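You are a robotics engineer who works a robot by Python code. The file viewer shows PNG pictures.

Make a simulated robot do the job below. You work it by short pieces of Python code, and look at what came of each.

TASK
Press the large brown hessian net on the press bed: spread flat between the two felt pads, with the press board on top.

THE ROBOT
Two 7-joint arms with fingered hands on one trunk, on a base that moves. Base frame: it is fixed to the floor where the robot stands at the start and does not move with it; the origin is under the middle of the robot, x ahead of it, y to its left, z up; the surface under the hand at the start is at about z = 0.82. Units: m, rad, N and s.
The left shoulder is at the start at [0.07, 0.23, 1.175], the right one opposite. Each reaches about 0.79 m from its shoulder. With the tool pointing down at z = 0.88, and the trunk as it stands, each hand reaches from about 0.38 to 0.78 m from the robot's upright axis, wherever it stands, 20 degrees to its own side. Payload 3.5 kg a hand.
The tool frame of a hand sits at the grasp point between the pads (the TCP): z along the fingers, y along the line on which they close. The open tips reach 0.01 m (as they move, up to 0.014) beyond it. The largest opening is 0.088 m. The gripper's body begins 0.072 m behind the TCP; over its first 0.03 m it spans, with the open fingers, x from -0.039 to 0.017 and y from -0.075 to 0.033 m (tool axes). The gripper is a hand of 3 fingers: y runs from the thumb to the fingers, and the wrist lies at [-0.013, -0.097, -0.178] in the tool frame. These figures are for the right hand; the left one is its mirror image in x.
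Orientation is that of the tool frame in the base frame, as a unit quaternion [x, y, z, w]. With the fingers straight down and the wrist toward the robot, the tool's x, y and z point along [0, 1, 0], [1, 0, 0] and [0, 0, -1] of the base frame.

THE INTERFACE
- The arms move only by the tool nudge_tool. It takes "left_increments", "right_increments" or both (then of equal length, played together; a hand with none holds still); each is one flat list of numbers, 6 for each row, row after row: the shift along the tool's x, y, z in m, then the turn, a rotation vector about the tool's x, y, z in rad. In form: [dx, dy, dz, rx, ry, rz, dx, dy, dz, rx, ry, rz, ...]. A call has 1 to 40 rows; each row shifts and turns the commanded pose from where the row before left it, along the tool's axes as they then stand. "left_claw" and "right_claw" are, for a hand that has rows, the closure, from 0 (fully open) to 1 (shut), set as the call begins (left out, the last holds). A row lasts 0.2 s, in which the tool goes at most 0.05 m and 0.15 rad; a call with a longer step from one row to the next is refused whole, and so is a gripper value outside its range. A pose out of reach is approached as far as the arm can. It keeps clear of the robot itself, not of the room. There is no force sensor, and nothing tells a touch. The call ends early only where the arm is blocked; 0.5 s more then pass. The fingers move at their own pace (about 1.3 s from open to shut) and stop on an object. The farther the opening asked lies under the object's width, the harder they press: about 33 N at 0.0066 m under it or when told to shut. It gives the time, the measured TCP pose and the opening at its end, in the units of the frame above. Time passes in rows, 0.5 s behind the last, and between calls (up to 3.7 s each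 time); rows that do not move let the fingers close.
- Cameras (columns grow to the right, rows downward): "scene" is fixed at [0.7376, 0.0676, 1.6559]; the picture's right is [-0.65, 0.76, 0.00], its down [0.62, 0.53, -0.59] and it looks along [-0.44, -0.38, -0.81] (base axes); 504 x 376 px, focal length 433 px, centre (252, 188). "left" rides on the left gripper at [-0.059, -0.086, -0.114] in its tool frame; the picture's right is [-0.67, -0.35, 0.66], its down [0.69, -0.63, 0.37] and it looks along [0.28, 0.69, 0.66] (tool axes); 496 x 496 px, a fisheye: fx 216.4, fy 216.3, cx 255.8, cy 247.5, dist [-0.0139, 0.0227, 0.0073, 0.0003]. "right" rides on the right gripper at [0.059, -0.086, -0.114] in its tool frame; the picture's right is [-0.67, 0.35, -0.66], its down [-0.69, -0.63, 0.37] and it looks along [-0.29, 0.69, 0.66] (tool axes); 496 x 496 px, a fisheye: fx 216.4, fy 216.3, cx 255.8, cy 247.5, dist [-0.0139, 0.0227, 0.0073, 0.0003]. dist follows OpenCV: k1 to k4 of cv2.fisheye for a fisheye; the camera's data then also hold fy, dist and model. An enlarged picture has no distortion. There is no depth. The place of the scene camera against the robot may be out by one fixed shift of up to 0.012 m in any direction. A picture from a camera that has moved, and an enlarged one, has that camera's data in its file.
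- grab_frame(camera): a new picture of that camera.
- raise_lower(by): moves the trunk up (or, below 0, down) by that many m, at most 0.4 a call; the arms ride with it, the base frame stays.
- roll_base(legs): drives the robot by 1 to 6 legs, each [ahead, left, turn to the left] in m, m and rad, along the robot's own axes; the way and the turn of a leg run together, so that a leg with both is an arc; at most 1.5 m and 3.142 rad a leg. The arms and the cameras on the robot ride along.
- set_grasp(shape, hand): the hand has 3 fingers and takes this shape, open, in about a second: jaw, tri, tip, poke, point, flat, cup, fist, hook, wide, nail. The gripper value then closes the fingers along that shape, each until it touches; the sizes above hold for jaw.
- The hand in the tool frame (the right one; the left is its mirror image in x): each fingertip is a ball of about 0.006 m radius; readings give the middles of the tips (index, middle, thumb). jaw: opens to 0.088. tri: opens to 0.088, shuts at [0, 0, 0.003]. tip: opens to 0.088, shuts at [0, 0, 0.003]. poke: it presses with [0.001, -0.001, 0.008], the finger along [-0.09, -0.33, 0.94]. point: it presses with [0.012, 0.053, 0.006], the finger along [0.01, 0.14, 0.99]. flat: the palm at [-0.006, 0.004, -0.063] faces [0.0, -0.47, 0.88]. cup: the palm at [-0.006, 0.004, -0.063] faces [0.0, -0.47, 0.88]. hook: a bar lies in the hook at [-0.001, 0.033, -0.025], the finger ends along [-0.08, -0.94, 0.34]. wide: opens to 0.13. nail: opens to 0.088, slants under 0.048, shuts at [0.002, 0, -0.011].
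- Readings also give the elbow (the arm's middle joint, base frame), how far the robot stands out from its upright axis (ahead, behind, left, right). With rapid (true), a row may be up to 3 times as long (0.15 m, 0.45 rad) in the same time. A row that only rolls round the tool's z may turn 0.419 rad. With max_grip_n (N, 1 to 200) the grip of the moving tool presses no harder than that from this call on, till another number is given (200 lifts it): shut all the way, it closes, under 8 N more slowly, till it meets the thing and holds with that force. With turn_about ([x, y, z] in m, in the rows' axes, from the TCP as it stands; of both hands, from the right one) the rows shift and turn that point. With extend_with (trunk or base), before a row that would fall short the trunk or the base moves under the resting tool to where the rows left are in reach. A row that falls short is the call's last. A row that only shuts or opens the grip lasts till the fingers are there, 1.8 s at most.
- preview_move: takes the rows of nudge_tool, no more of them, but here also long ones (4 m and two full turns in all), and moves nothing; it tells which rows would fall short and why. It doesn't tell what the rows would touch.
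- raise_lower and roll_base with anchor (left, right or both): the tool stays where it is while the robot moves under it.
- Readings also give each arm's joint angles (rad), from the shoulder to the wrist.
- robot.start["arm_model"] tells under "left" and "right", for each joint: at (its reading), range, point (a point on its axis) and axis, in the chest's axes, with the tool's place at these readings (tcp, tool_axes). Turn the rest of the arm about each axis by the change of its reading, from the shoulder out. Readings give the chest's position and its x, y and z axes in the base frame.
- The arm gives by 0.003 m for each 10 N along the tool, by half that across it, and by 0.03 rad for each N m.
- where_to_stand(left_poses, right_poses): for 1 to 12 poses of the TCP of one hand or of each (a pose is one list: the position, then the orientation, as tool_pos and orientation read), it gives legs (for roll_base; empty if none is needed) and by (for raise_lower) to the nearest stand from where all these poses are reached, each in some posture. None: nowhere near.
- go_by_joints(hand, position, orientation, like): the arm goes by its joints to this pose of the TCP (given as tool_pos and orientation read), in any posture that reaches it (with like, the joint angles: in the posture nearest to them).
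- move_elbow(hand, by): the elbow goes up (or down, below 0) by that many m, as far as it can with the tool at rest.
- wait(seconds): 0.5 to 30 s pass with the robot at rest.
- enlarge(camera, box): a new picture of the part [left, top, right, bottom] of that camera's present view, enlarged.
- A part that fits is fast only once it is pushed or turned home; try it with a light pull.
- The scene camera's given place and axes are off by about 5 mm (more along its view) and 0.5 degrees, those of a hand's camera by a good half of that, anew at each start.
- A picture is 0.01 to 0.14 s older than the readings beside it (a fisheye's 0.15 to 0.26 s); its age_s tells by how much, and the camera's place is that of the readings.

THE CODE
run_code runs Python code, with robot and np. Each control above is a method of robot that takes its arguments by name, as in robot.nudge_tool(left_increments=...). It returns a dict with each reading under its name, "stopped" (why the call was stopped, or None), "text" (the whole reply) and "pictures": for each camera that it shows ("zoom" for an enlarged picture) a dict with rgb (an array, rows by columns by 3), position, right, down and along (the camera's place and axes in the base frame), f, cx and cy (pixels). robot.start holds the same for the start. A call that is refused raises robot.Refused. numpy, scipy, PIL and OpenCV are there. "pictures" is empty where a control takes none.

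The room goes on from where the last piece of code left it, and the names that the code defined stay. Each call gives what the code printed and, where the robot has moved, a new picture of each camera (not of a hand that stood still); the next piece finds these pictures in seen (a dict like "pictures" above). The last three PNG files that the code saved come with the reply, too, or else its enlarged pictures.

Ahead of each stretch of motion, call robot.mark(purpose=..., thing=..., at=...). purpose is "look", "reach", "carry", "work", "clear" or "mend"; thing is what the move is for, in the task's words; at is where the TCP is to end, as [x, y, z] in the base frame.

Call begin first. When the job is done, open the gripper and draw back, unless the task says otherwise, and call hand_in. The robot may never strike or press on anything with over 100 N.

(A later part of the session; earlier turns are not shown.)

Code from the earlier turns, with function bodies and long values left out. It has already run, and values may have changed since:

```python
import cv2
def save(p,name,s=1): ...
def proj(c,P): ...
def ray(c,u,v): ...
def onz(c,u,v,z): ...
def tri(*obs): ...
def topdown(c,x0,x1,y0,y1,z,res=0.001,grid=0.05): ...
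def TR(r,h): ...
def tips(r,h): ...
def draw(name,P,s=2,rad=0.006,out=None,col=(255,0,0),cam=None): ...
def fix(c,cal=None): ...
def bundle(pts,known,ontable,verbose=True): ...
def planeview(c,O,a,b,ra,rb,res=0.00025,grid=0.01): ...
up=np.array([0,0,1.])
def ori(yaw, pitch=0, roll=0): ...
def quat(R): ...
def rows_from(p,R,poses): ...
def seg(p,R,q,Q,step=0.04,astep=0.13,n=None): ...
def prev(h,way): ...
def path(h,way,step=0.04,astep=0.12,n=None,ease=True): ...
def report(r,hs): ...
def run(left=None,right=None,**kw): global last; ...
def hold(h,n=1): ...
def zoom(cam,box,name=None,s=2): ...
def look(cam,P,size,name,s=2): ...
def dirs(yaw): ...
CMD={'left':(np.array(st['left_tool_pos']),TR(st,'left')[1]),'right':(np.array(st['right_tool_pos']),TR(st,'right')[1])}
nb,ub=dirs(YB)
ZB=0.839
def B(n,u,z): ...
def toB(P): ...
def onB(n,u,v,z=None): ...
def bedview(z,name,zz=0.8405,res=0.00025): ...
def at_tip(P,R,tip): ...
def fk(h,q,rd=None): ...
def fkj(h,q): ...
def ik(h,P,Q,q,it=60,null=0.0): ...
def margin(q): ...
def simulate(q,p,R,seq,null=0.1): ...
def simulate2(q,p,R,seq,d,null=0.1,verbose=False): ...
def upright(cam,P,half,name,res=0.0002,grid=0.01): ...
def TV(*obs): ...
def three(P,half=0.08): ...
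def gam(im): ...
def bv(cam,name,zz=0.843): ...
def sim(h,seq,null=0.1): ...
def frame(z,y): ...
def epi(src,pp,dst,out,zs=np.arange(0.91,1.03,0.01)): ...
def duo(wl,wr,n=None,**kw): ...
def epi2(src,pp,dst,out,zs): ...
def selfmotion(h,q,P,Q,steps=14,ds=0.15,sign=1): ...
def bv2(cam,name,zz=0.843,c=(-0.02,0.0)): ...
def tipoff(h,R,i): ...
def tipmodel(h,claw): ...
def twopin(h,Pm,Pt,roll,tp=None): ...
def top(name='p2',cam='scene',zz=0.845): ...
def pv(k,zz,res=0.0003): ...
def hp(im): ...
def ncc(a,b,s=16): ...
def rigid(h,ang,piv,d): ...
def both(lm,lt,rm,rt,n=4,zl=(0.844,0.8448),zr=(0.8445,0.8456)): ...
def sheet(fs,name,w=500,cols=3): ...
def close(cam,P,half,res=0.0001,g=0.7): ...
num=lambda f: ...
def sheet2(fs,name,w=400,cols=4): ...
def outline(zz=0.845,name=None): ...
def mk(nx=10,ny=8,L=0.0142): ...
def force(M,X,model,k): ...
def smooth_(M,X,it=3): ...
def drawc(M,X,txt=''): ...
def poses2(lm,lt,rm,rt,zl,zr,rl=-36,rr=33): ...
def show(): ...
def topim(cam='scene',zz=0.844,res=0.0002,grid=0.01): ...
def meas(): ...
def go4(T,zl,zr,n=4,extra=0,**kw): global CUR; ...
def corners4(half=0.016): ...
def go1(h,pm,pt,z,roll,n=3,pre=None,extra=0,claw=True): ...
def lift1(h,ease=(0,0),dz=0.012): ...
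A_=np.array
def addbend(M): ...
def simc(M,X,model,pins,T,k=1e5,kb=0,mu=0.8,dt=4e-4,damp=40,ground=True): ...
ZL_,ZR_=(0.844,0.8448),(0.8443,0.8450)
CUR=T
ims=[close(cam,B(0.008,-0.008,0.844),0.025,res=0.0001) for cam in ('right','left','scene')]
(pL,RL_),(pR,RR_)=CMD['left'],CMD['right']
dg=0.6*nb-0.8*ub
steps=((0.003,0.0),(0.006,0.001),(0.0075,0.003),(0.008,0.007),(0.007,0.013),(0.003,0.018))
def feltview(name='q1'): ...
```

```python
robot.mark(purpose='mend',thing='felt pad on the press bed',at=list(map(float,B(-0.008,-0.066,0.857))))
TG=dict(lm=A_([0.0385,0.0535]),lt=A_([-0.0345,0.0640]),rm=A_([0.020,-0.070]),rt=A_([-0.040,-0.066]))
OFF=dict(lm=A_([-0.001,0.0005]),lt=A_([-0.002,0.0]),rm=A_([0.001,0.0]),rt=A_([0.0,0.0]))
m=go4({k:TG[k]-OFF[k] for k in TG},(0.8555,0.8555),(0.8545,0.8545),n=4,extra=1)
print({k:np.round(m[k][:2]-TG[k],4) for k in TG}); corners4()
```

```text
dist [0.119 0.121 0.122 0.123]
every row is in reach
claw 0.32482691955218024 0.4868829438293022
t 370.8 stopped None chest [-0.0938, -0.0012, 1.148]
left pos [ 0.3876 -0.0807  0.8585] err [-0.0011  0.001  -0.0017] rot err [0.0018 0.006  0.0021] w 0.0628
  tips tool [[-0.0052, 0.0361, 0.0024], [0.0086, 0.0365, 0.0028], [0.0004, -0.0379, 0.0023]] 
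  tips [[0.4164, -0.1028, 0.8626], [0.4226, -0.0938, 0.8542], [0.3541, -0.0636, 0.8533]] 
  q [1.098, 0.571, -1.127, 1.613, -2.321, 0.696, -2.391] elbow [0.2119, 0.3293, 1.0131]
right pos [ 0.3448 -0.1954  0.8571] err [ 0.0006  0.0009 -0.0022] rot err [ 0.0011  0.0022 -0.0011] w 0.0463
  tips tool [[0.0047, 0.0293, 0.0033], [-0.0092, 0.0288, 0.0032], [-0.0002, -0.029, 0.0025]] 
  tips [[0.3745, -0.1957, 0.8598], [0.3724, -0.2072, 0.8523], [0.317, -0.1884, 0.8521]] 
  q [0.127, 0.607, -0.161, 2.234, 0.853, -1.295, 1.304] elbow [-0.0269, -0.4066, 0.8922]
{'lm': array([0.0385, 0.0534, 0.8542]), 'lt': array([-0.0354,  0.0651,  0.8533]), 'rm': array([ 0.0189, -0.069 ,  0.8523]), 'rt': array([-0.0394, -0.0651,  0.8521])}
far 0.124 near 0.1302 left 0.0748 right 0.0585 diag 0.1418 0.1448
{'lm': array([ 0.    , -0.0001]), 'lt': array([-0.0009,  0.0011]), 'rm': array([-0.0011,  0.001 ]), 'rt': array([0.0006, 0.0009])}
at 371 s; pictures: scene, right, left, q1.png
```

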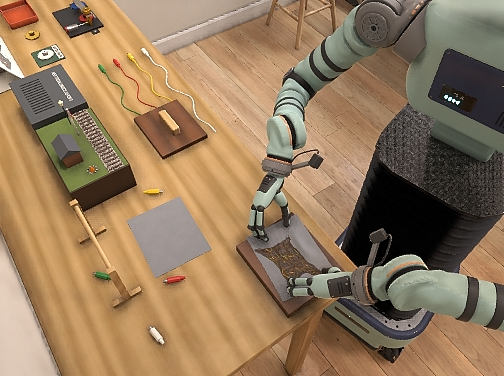

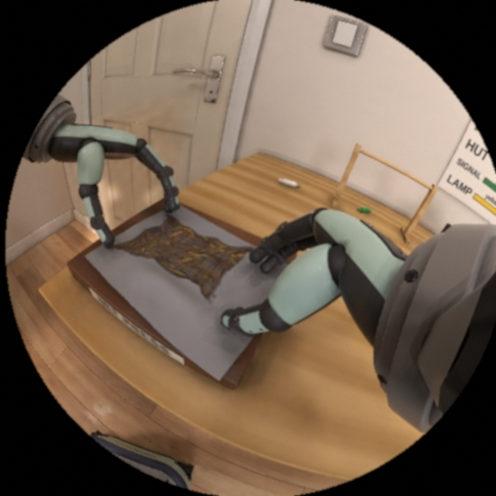

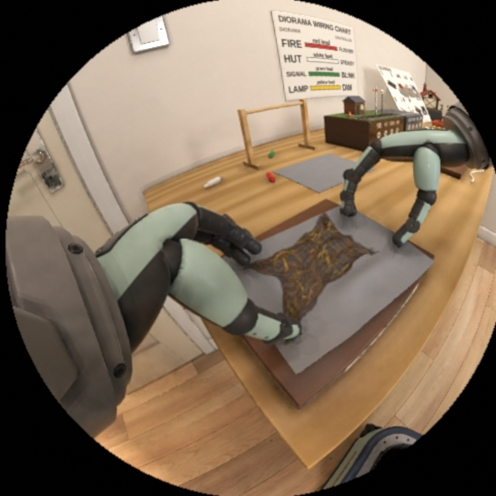

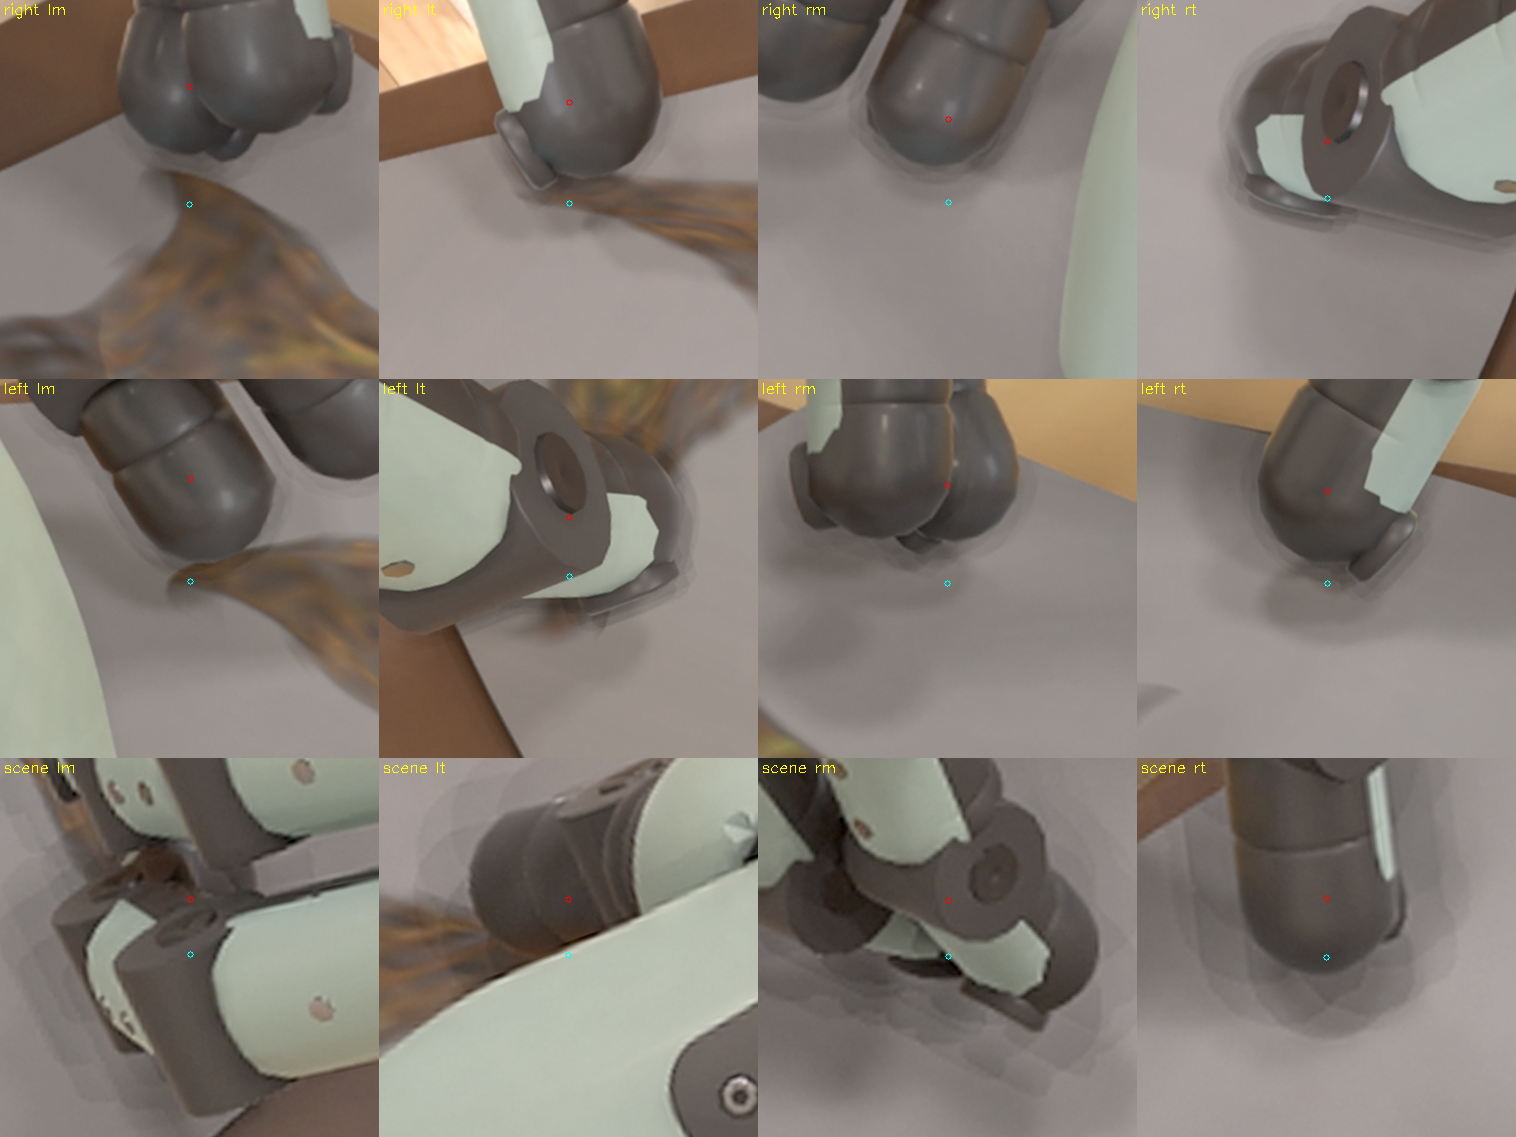

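```python
robot.mark(purpose='mend',thing='felt pad on the press bed',at=list(map(float,B(0.009,-0.066,0.849))))
T=dict(CUR); T['lm']=T['lm']+[0.0008,0.0]; T['lt']=T['lt']+[0.0008,0.0008]
a_,b_,cl,cr=poses2(*[tuple(T[k]) for k in ('lm','lt','rm','rt')],ZL_,(0.845,0.8456))
T['rm']=T['rm']+[0.019,0.002]; T['rt']=T['rt']+[0.019,-0.001]
_,b2,_,_=poses2(*[tuple(T[k]) for k in ('lm','lt','rm','rt')],ZL_,(0.845,0.8456))
pr=[(b_[0]+up*z_,b_[1]) for z_ in (0.005,0.001,0)]; sv=CMD['right']; CMD['right']=b_; pr+=path('right',[b2],n=5); CMD['right']=sv
run(left=[(a_[0]+up*z_,a_[1]) for z_ in (0.005,0.001,0)],right=pr,max_grip_n=1); CUR=T
print(meas()); feltview(); save(topim('scene',res=0.00016),'q2.png')
```

```text
t 372.8 stopped None chest [-0.0961, 0.0005, 1.1482]
left pos [ 0.3878 -0.0807  0.8534] err [-0.0018  0.0008  0.0043] rot err [-0.0039 -0.0014  0.0009] w 0.062
  tips tool [[-0.0052, 0.0361, 0.0024], [0.0084, 0.0357, 0.0019], [-0.003, -0.0392, 0.0031]] 
  tips [[0.4163, -0.1032, 0.8575], [0.4221, -0.0934, 0.8498], [0.3517, -0.0653, 0.8495]] 
  q [1.103, 0.559, -1.141, 1.573, -2.265, 0.668, -2.438] elbow [0.2135, 0.323, 1.0093]
right pos [ 0.3629 -0.198   0.8522] err [0.0003 0.0027 0.0021] rot err [ 0.0018 -0.0032  0.0025] w 0.0456
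  tips tool [[0.0049, 0.0275, 0.0038], [-0.0092, 0.0257, 0.003], [0.0019, -0.032, 0.003]] 
  tips [[0.3909, -0.196, 0.8543], [0.388, -0.2079, 0.8471], [0.332, -0.1901, 0.8478]] 
  q [0.188, 0.644, -0.171, 2.129, 0.935, -1.225, 1.21] elbow [-0.0027, -0.413, 0.9023]
{'lm': array([0.0379, 0.0536, 0.8498]), 'lt': array([-0.0373,  0.0628,  0.8495]), 'rm': array([ 0.0342, -0.0657,  0.8471]), 'rt': array([-0.0245, -0.0628,  0.8478])}
at 373 s; pictures: scene, right, left, q1.png, q2.png
```

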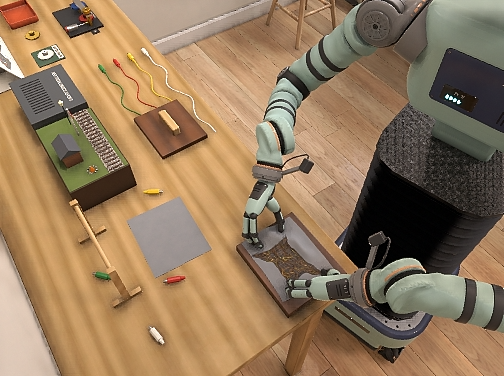

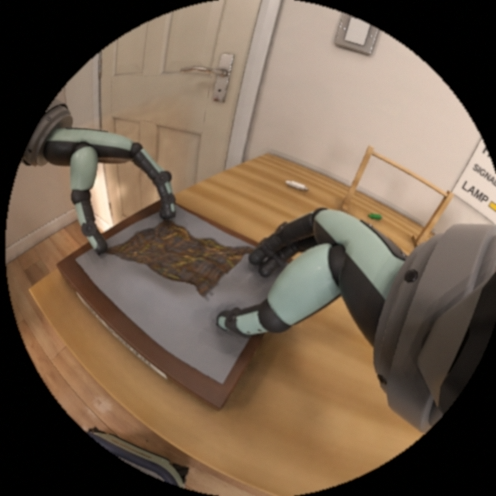

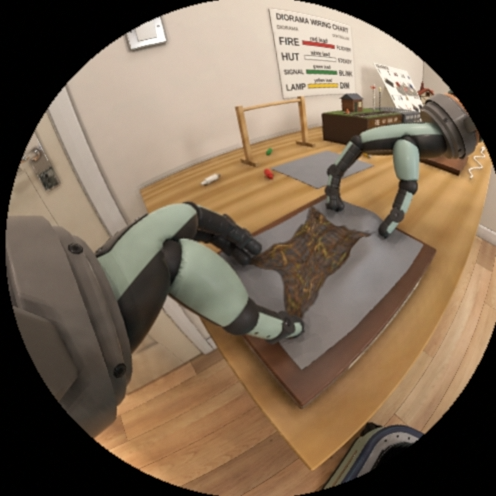

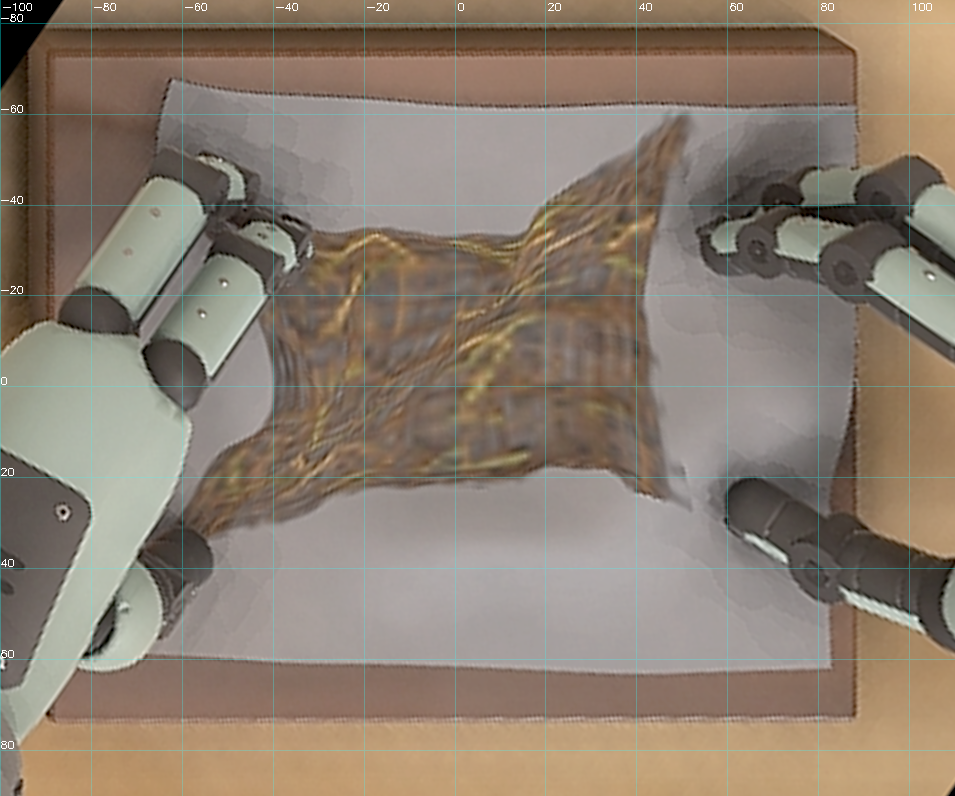

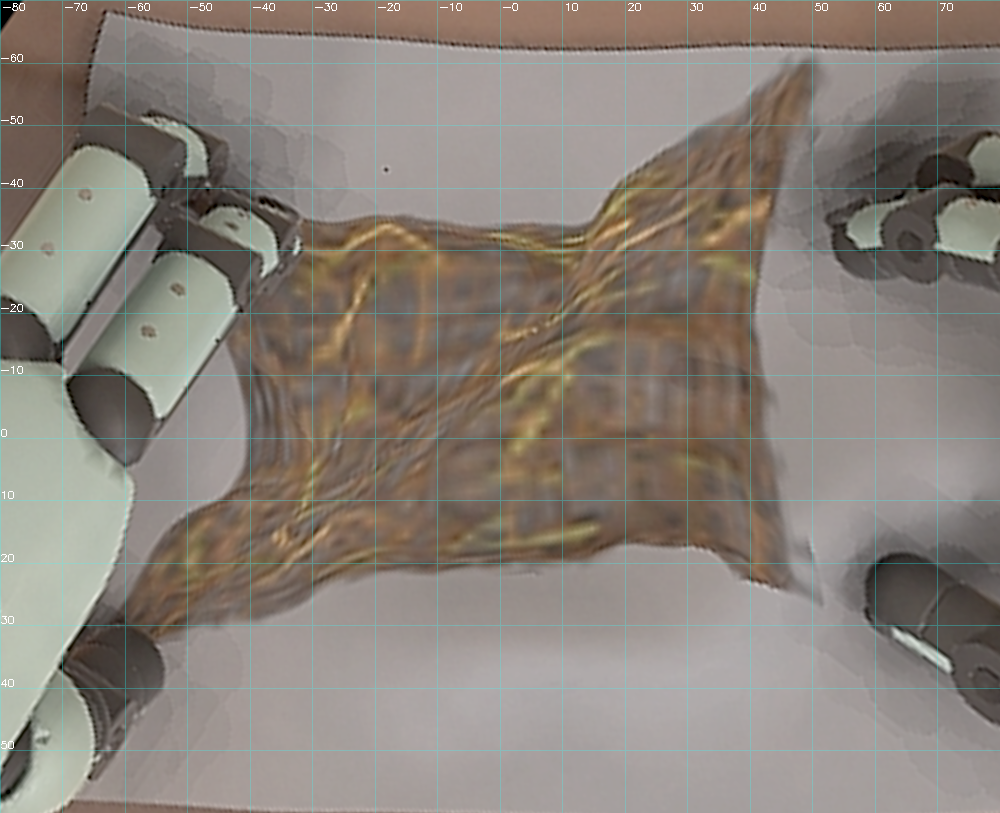

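```python
robot.mark(purpose='mend',thing='large brown hessian net',at=list(map(float,B(0.009,-0.055,0.857))))
lift1('right',(0,0),dz=0.013)
m=go1('right',(0.043,-0.064),(-0.0255,-0.0495),(0.8555,0.8565),33,n=3,extra=1)
corners4(0.02); save(topim('scene',res=0.00016),'q2.png')
```

```text
t 374.2 stopped None chest [-0.0944, -0.0006, 1.1473]
right pos [ 0.3648 -0.1993  0.8607] err [ 0.0022  0.0014 -0.0024] rot err [-0.0022 -0.0035 -0.0008] w 0.0447
  tips tool [[0.0051, 0.0279, 0.0042], [-0.009, 0.028, 0.0039], [-0.0002, -0.0288, 0.0025]] 
  tips [[0.3933, -0.197, 0.8626], [0.3923, -0.209, 0.8552], [0.3368, -0.1938, 0.8558]] 
  q [0.197, 0.656, -0.162, 2.152, 0.951, -1.257, 1.237] elbow [-0.0025, -0.416, 0.9052]
t 375.3 stopped None chest [-0.0944, -0.0004, 1.1473]
right pos [ 0.3664 -0.1883  0.8588] err [ 0.0002  0.0021 -0.0018] rot err [ 0.0058 -0.0036 -0.0034] w 0.0572
  tips tool [[0.0052, 0.0339, 0.0041], [-0.0094, 0.0348, 0.0035], [-0.0008, -0.0343, 0.0035]] 
  tips [[0.4003, -0.1944, 0.8608], [0.3972, -0.2066, 0.8533], [0.3352, -0.1749, 0.8529]] 
  q [0.195, 0.499, -0.192, 2.206, 0.712, -1.438, 1.496] elbow [-0.0034, -0.3753, 0.8793]
claw 0.358 {'rm': array([ 0.0427, -0.0621,  0.8533]), 'rt': array([-0.0253, -0.0473,  0.8529])}
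at 375 s; pictures: scene, right, q1.png, q2.png
```

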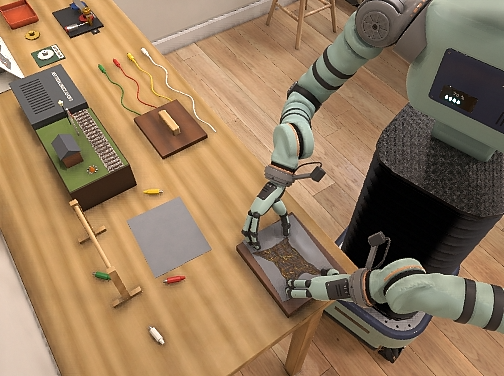

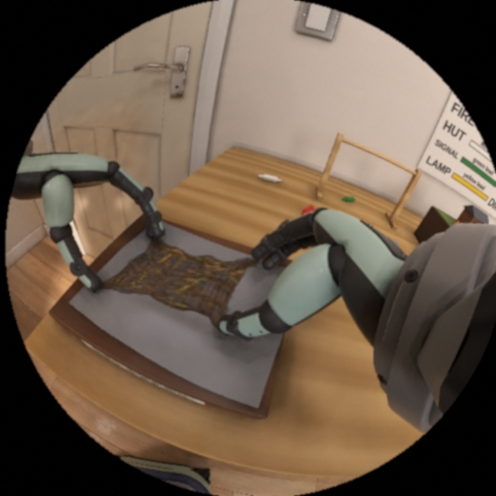

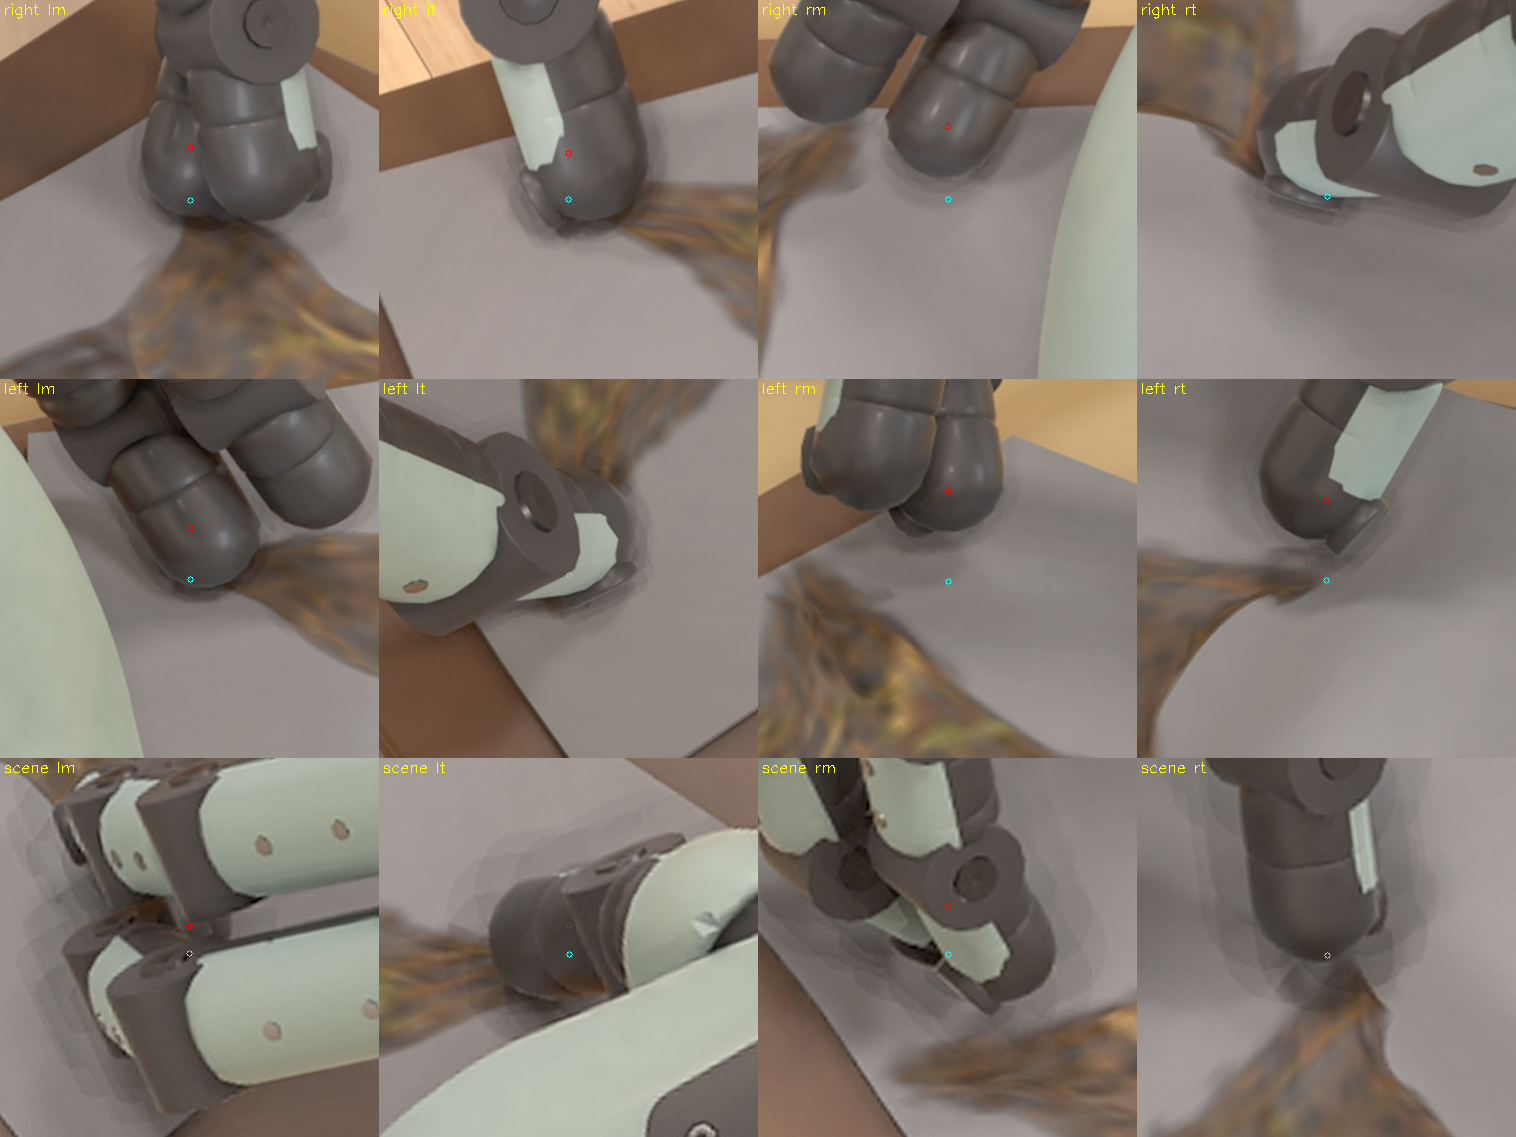

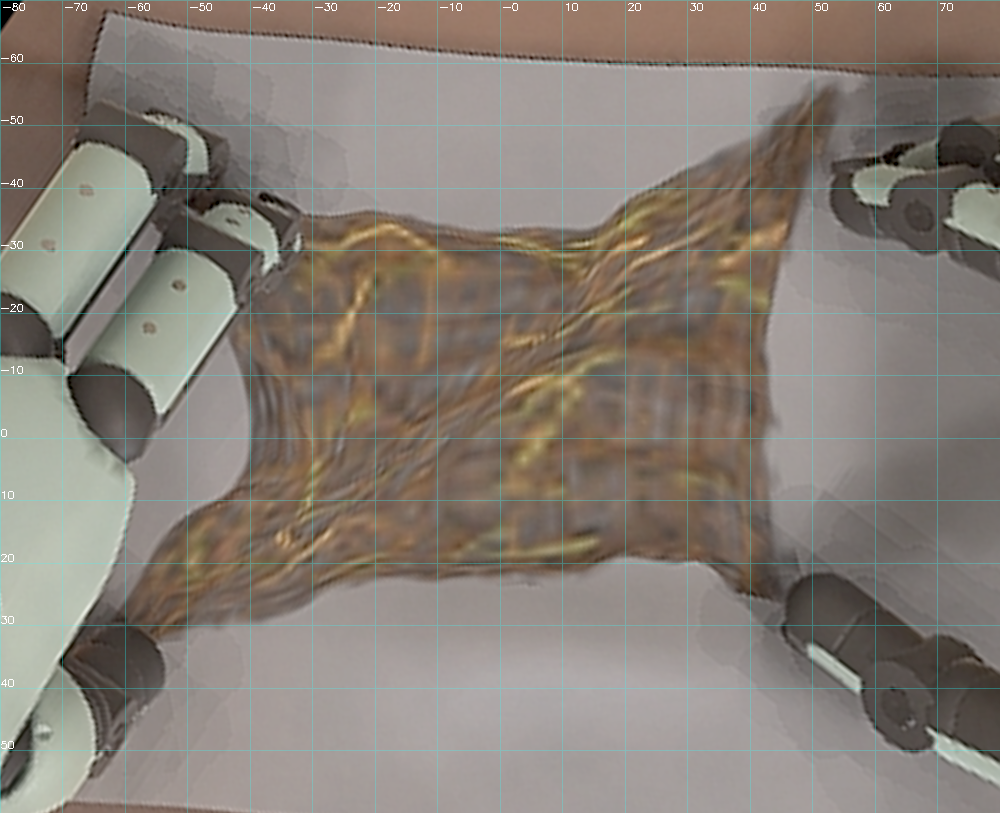

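```python
robot.mark(purpose='work',thing='large brown hessian net',at=list(map(float,B(0.003,-0.055,0.849))))
m=go1('right',(0.042,-0.0635),(-0.0265,-0.0485),(0.8440,0.8452),33,n=3,claw=False)
print(CUR)
m=go4(dict(lm=A_([0.0420,0.0545]),lt=A_([-0.0335,0.0635]),rm=A_([0.0425,-0.0635]),rt=A_([-0.0335,-0.051])),ZL_,(0.8440,0.8452),n=3)
m=go4(dict(lm=A_([0.0440,0.0570]),lt=A_([-0.0360,0.0615]),rm=A_([0.0430,-0.0635]),rt=A_([-0.0405,-0.054])),ZL_,(0.8440,0.8452),n=3,extra=1)
save(topim('scene',res=0.00016),'q2.png'); feltview()
```

```text
t 376.4 stopped None chest [-0.0975, 0.0001, 1.1478]
right pos [ 0.3667 -0.1886  0.8525] err [0.0012 0.0008 0.0033] rot err [ 0.0028 -0.0049 -0.0007] w 0.0576
  tips tool [[0.0052, 0.0339, 0.0041], [-0.0083, 0.0347, 0.0029], [0.0012, -0.0341, 0.0022]] 
  tips [[0.4006, -0.1948, 0.8544], [0.3974, -0.2064, 0.8481], [0.3359, -0.1742, 0.8488]] 
  q [0.188, 0.49, -0.201, 2.187, 0.688, -1.415, 1.487] elbow [-0.0095, -0.3768, 0.8773]
claw 0.357 {'rm': array([ 0.043 , -0.0619,  0.8481]), 'rt': array([-0.0248, -0.0464,  0.8488])}
{'lm': array([0.0403, 0.053 ]), 'lt': array([-0.0317,  0.0648]), 'rm': array([ 0.042 , -0.0635]), 'rt': array([-0.0265, -0.0485])}
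dist [0.111 0.111 0.112]
every row is in reach
claw 0.2870308916748685 0.27533527802265656
t 377.5 stopped None chest [-0.0978, 0.0006, 1.1477]
left pos [ 0.3873 -0.081   0.8539] err [-0.0023  0.0005  0.0049] rot err [-0.0015  0.0015 -0.0015] w 0.0641
  tips tool [[-0.0059, 0.0372, 0.0041], [0.0077, 0.0373, 0.0029], [-0.0012, -0.0376, 0.0031]] 
  tips [[0.4172, -0.1041, 0.8569], [0.423, -0.0939, 0.8498], [0.3527, -0.0667, 0.8493]] 
  q [1.084, 0.552, -1.124, 1.597, -2.375, 0.707, -2.342] elbow [0.2119, 0.3212, 1.0063]
right pos [ 0.364  -0.188   0.8512] err [0.002  0.0017 0.0021] rot err [ 0.0011 -0.0063 -0.001 ] w 0.0654
  tips tool [[0.005, 0.0377, 0.0045], [-0.009, 0.0384, 0.0025], [0.0033, -0.0391, 0.0031]] 
  tips [[0.4018, -0.194, 0.8528], [0.3987, -0.2065, 0.8469], [0.3286, -0.1711, 0.8477]] 
  q [0.185, 0.522, -0.197, 2.187, 0.737, -1.389, 1.45] elbow [-0.0064, -0.3812, 0.8817]
{'lm': array([0.0389, 0.0534, 0.8498]), 'lt': array([-0.036 ,  0.0617,  0.8493]), 'rm': array([ 0.0442, -0.0617,  0.8469]), 'rt': array([-0.0326, -0.0453,  0.8477])}
far 0.1152 near 0.1071 left 0.0754 right 0.0785 diag 0.1219 0.1471
dist [0.112 0.113 0.113]
every row is in reach
claw 0.2387911724326224 0.1926488696623529
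t 378.8 stopped None chest [-0.098, 0.0005, 1.1477]
left pos [ 0.3869 -0.0807  0.8529] err [-0.0027  0.0006  0.0039] rot err [-0.0043  0.0021 -0.0004] w 0.0668
  tips tool [[-0.0055, 0.0392, 0.0034], [0.0099, 0.0413, 0.0035], [0.0008, -0.0389, 0.003]] 
  tips [[0.4204, -0.1017, 0.8562], [0.4278, -0.0914, 0.8472], [0.3509, -0.0668, 0.8472]] 
  q [1.052, 0.545, -1.098, 1.634, -2.522, 0.764, -2.227] elbow [0.2064, 0.3237, 0.998]
right pos [ 0.3603 -0.1886  0.8531] err [0.0019 0.0016 0.0041] rot err [ 0.0028 -0.0039 -0.0082] w 0.0719
  tips tool [[0.005, 0.0401, 0.0037], [-0.0089, 0.0412, 0.0031], [-0.0001, -0.0444, 0.0018]] 
  tips [[0.4004, -0.1945, 0.8553], [0.3984, -0.2063, 0.8483], [0.3183, -0.1747, 0.8487]] 
  q [0.185, 0.545, -0.195, 2.189, 0.778, -1.379, 1.426] elbow [-0.0059, -0.388, 0.885]
{'lm': array([0.0429, 0.0571, 0.8472]), 'lt': array([-0.0377,  0.0611,  0.8472]), 'rm': array([ 0.0438, -0.0616,  0.8483]), 'rt': array([-0.0416, -0.0515,  0.8487])}
far 0.1187 near 0.1127 left 0.0807 right 0.0861 diag 0.1376 0.1474
at 379 s; pictures: scene, right, left, q2.png, q1.png
```

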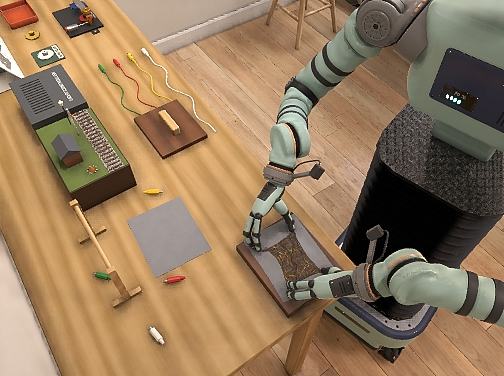

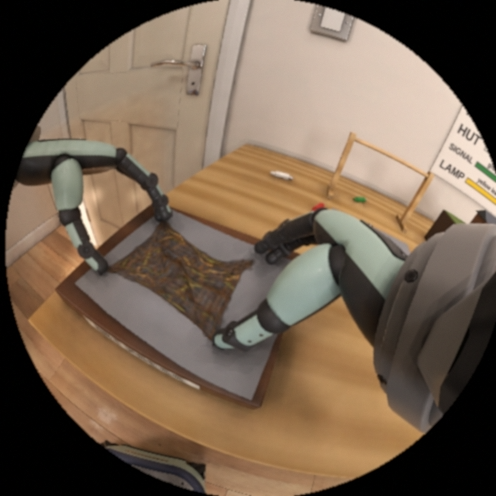

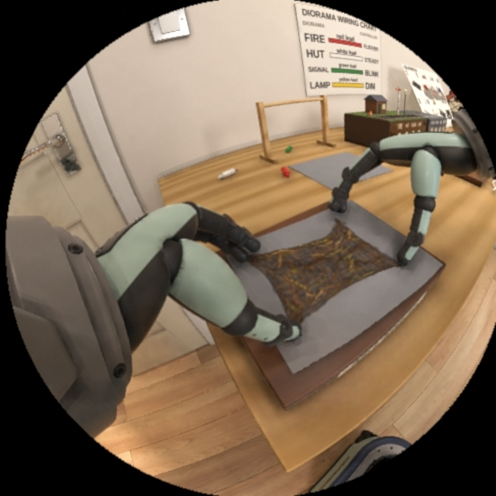

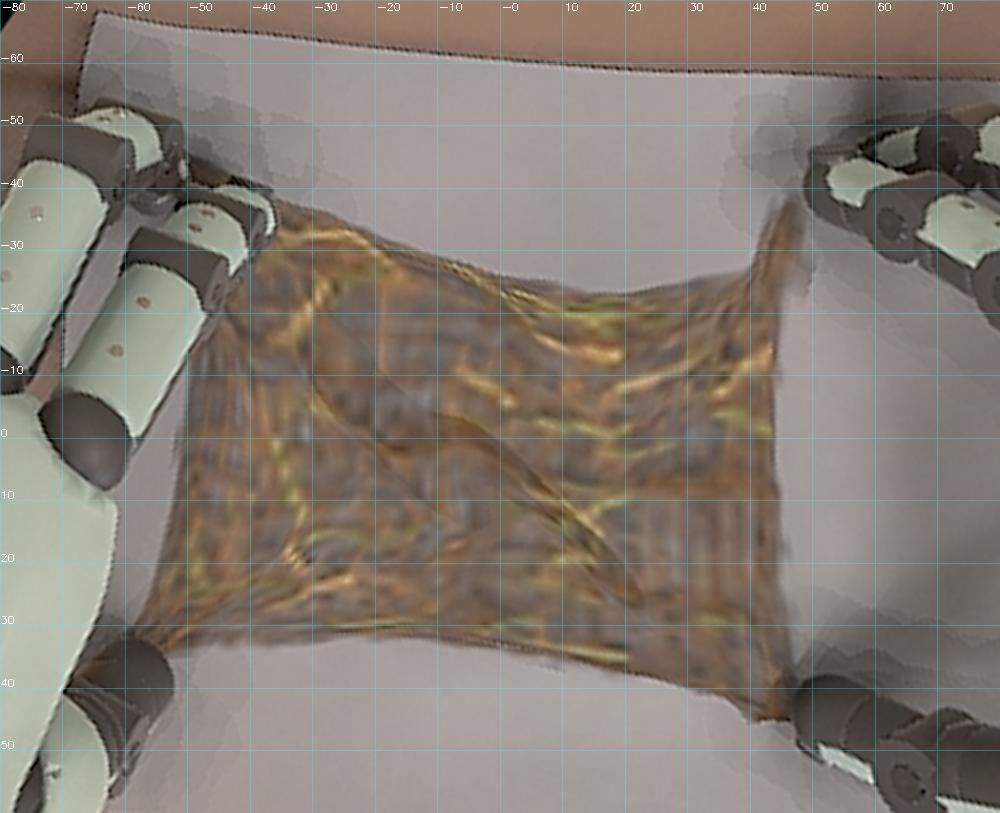

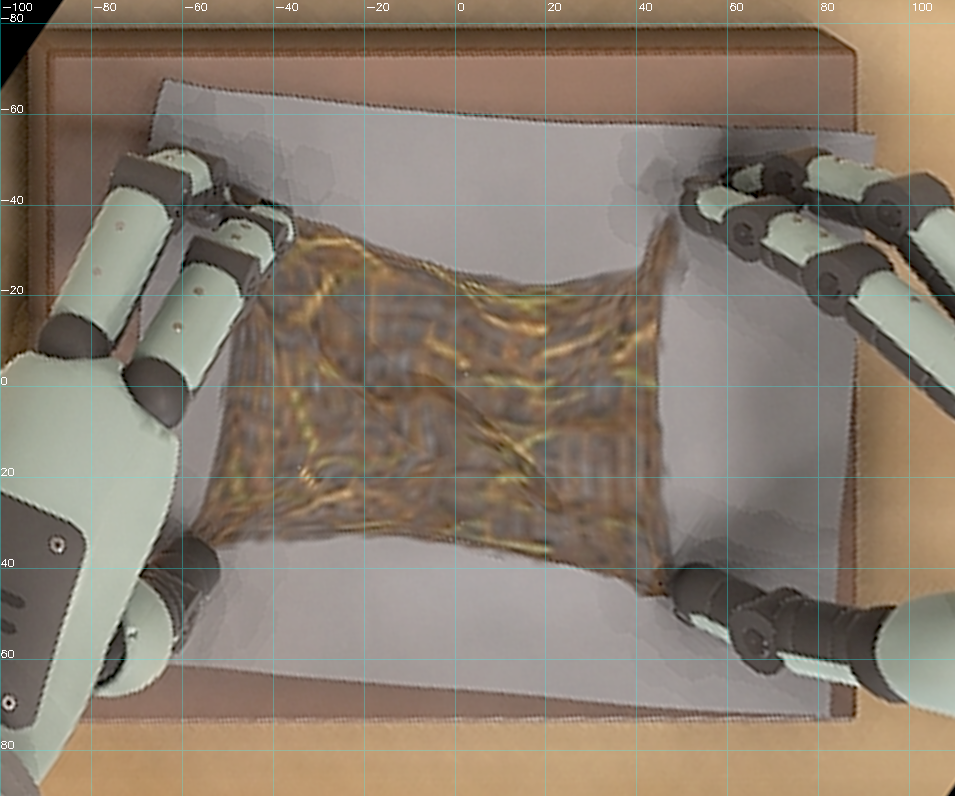

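```python
import inspect
print(CUR); print(meas())
save(topim('scene',res=0.00016),'q2.png')
feltview()
```

```text
{'lm': array([0.044, 0.057]), 'lt': array([-0.036 ,  0.0615]), 'rm': array([ 0.043 , -0.0635]), 'rt': array([-0.0405, -0.054 ])}
{'lm': array([0.0429, 0.0571, 0.8472]), 'lt': array([-0.0377,  0.0611,  0.8472]), 'rm': array([ 0.0438, -0.0616,  0.8483]), 'rt': array([-0.0416, -0.0515,  0.8487])}
at 379 s; pictures: q2.png, q1.png
```

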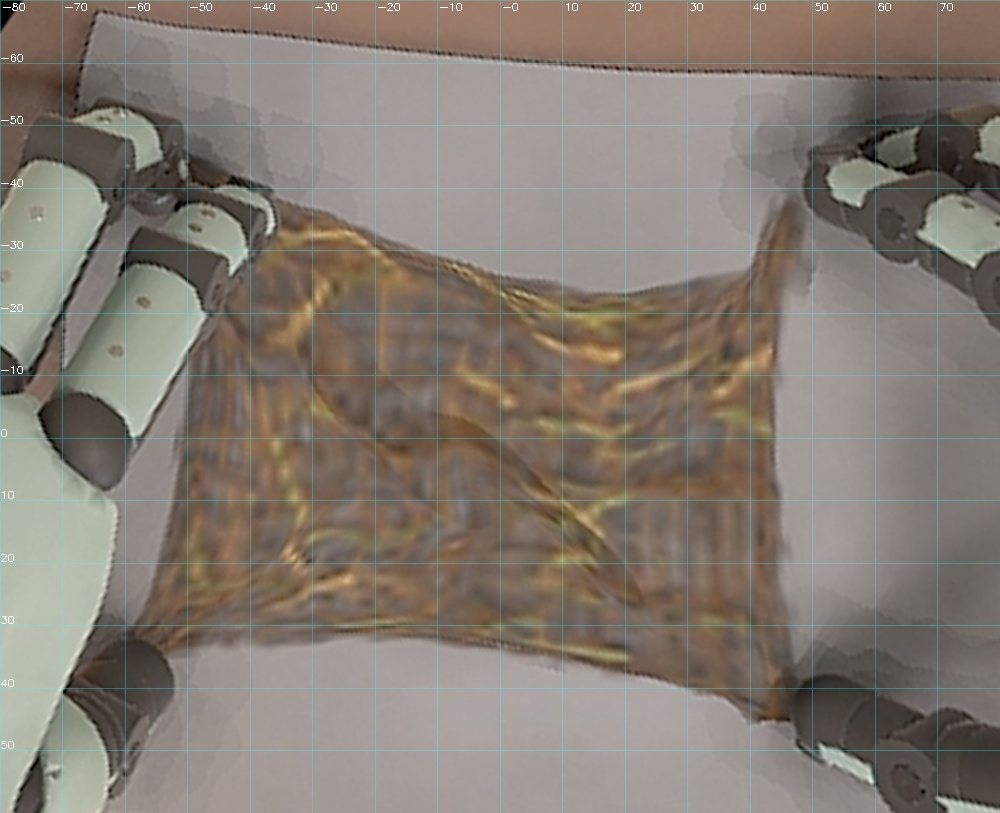

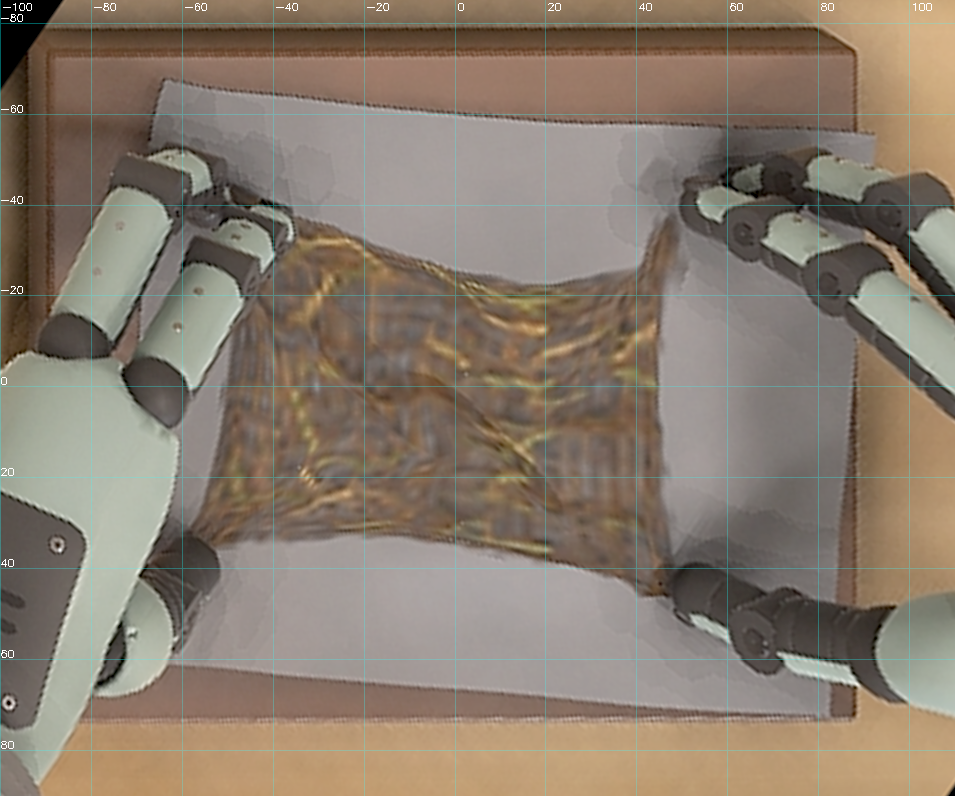

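```python
robot.mark(purpose='mend',thing='large brown hessian net',at=[float(v) for v in B(-0.004,-0.046,0.856)])
p,R_=CMD['right']; e=0.001*nb+0.002*ub
pre=[(p+0.6*e+0.001*up,R_),(p+e+0.003*up,R_),(p+e+0.008*up,R_)]
run(right=pre)
go1('right',(0.0345,-0.0465),(-0.0405,-0.046),(0.8535,0.8535),33,n=3,extra=1)
corners4(); save(topim('scene',res=0.00016),'q2.png')
```

```text
t 379.9 stopped None chest [-0.0952, 0.0001, 1.1467]
right pos [ 0.3604 -0.1882  0.8533] err [ 0.0005  0.0003 -0.0037] rot err [-0.0021 -0.0002 -0.0027] w 0.0723
  tips tool [[0.005, 0.0401, 0.0037], [-0.0098, 0.0424, 0.0025], [0.0006, -0.0419, 0.0029]] 
  tips [[0.4005, -0.1938, 0.8554], [0.3994, -0.2071, 0.8485], [0.3211, -0.1742, 0.8486]] 
  q [0.192, 0.546, -0.195, 2.196, 0.787, -1.398, 1.435] elbow [-0.0057, -0.3872, 0.885]
t 380.9 stopped None chest [-0.0951, 0.0002, 1.1468]
right pos [ 0.3584 -0.1763  0.8562] err [ 0.0013  0.0008 -0.0018] rot err [0.0028 0.001  0.0017] w 0.0616
  tips tool [[0.0049, 0.0371, 0.0041], [-0.0101, 0.0363, 0.0024], [0.0001, -0.0375, 0.0019]] 
  tips [[0.396, -0.1763, 0.8585], [0.3934, -0.1896, 0.8516], [0.3219, -0.1689, 0.8516]] 
  q [0.206, 0.597, -0.215, 2.176, 0.867, -1.309, 1.314] elbow [-0.0015, -0.4027, 0.892]
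claw 0.299 {'rm': array([ 0.0348, -0.0466,  0.8516]), 'rt': array([-0.0397, -0.0449,  0.8516])}
at 381 s; pictures: scene, right, q1.png, q2.png
```

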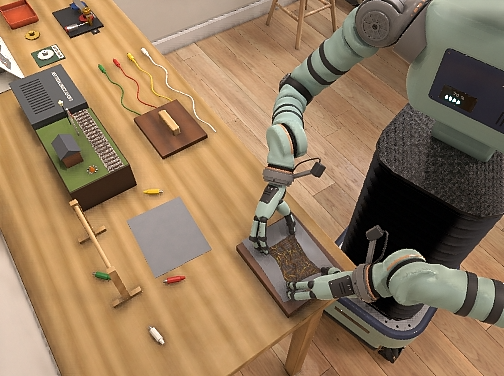

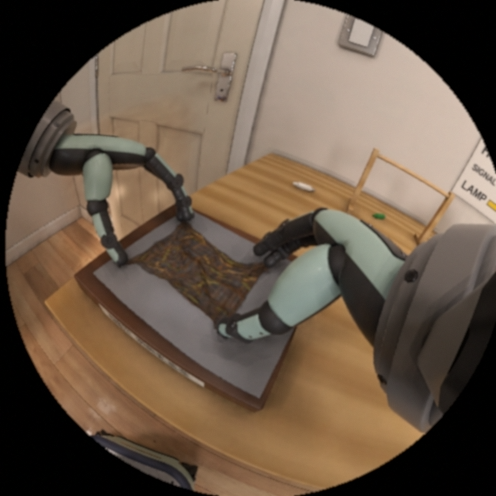

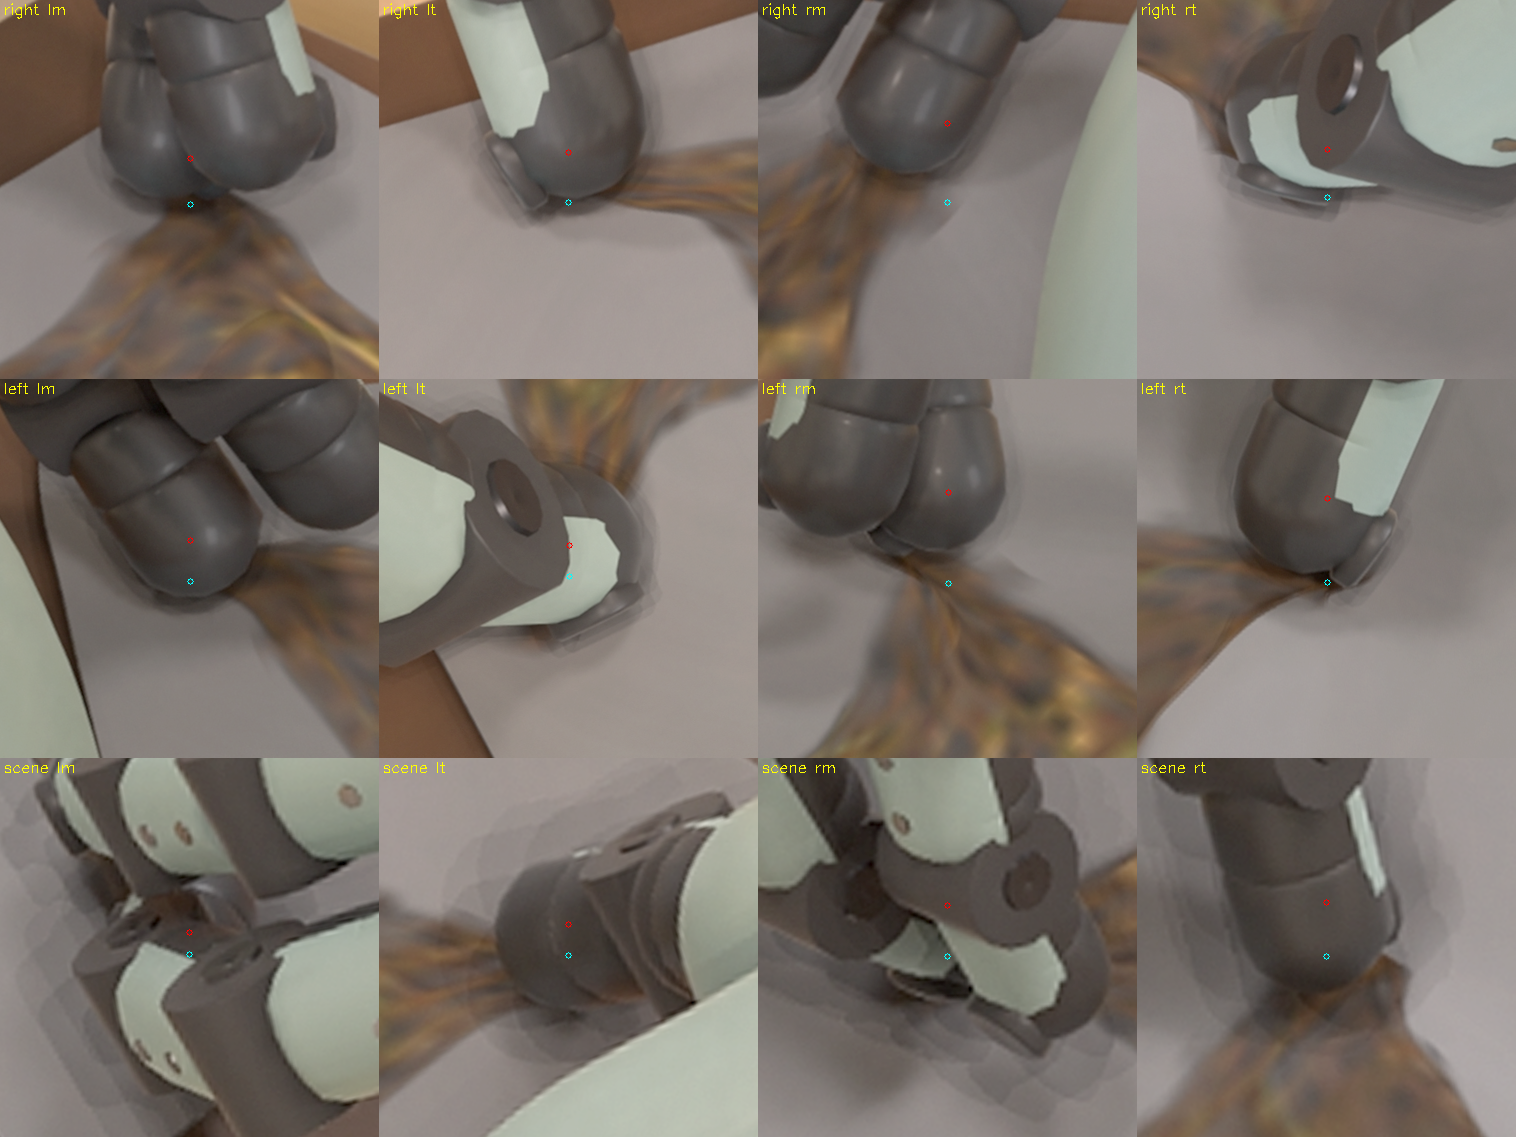

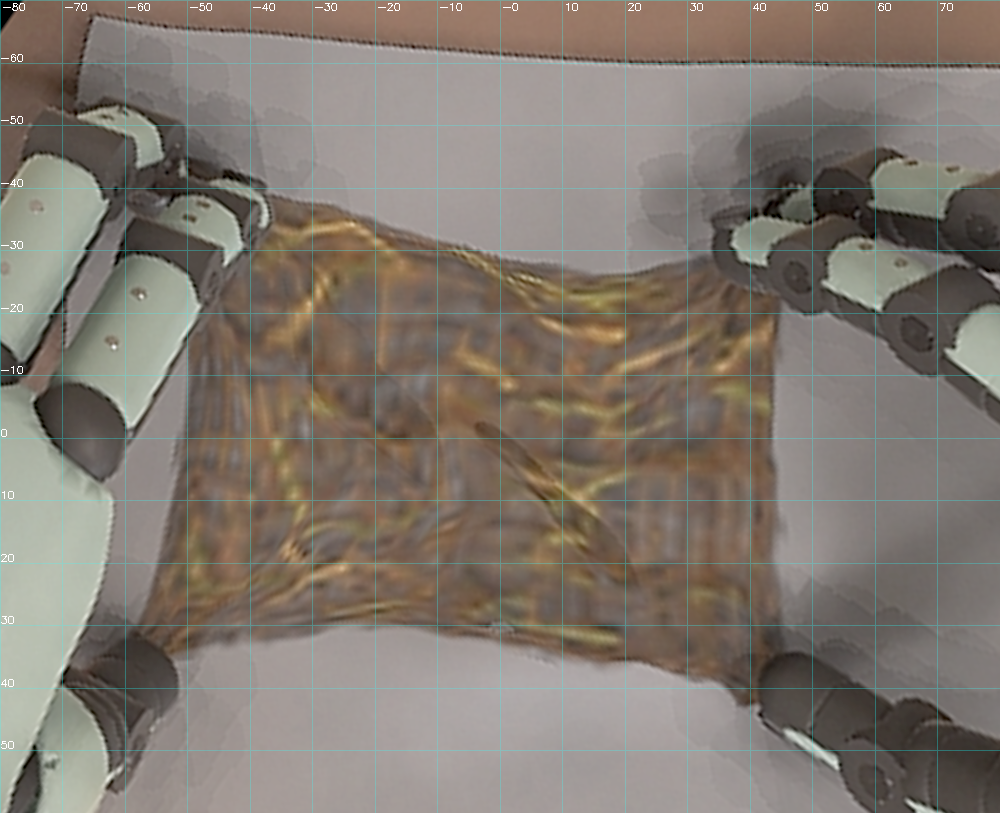

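```python
rows=[]
m=meas()
for k in ('rm','rt'):
    row=[]
    for cam in ('right','left','scene'):
        c=B(m[k][0],m[k][1],0.843)
        z=look(cam,c,0.07,None)
        im=gam(planeview(fix(z),B(0,0,0.843),-ub,-nb,(-m[k][1]-0.02,-m[k][1]+0.02),(-m[k][0]-0.02,-m[k][0]+0.02),res=0.0001,grid=0.005)).copy()
        im=im[:399,:399].copy(); cv2.circle(im,(200,200),4,(255,0,0),2); row.append(im)
    rows.append(np.hstack(row))
save(np.vstack(rows),'q1.png'); print(m)
```

```text
{'lm': array([0.0426, 0.057 , 0.8473]), 'lt': array([-0.0376,  0.0588,  0.8484]), 'rm': array([ 0.0348, -0.0466,  0.8516]), 'rt': array([-0.0397, -0.0449,  0.8516])}
at 381 s; pictures: q1.png
```

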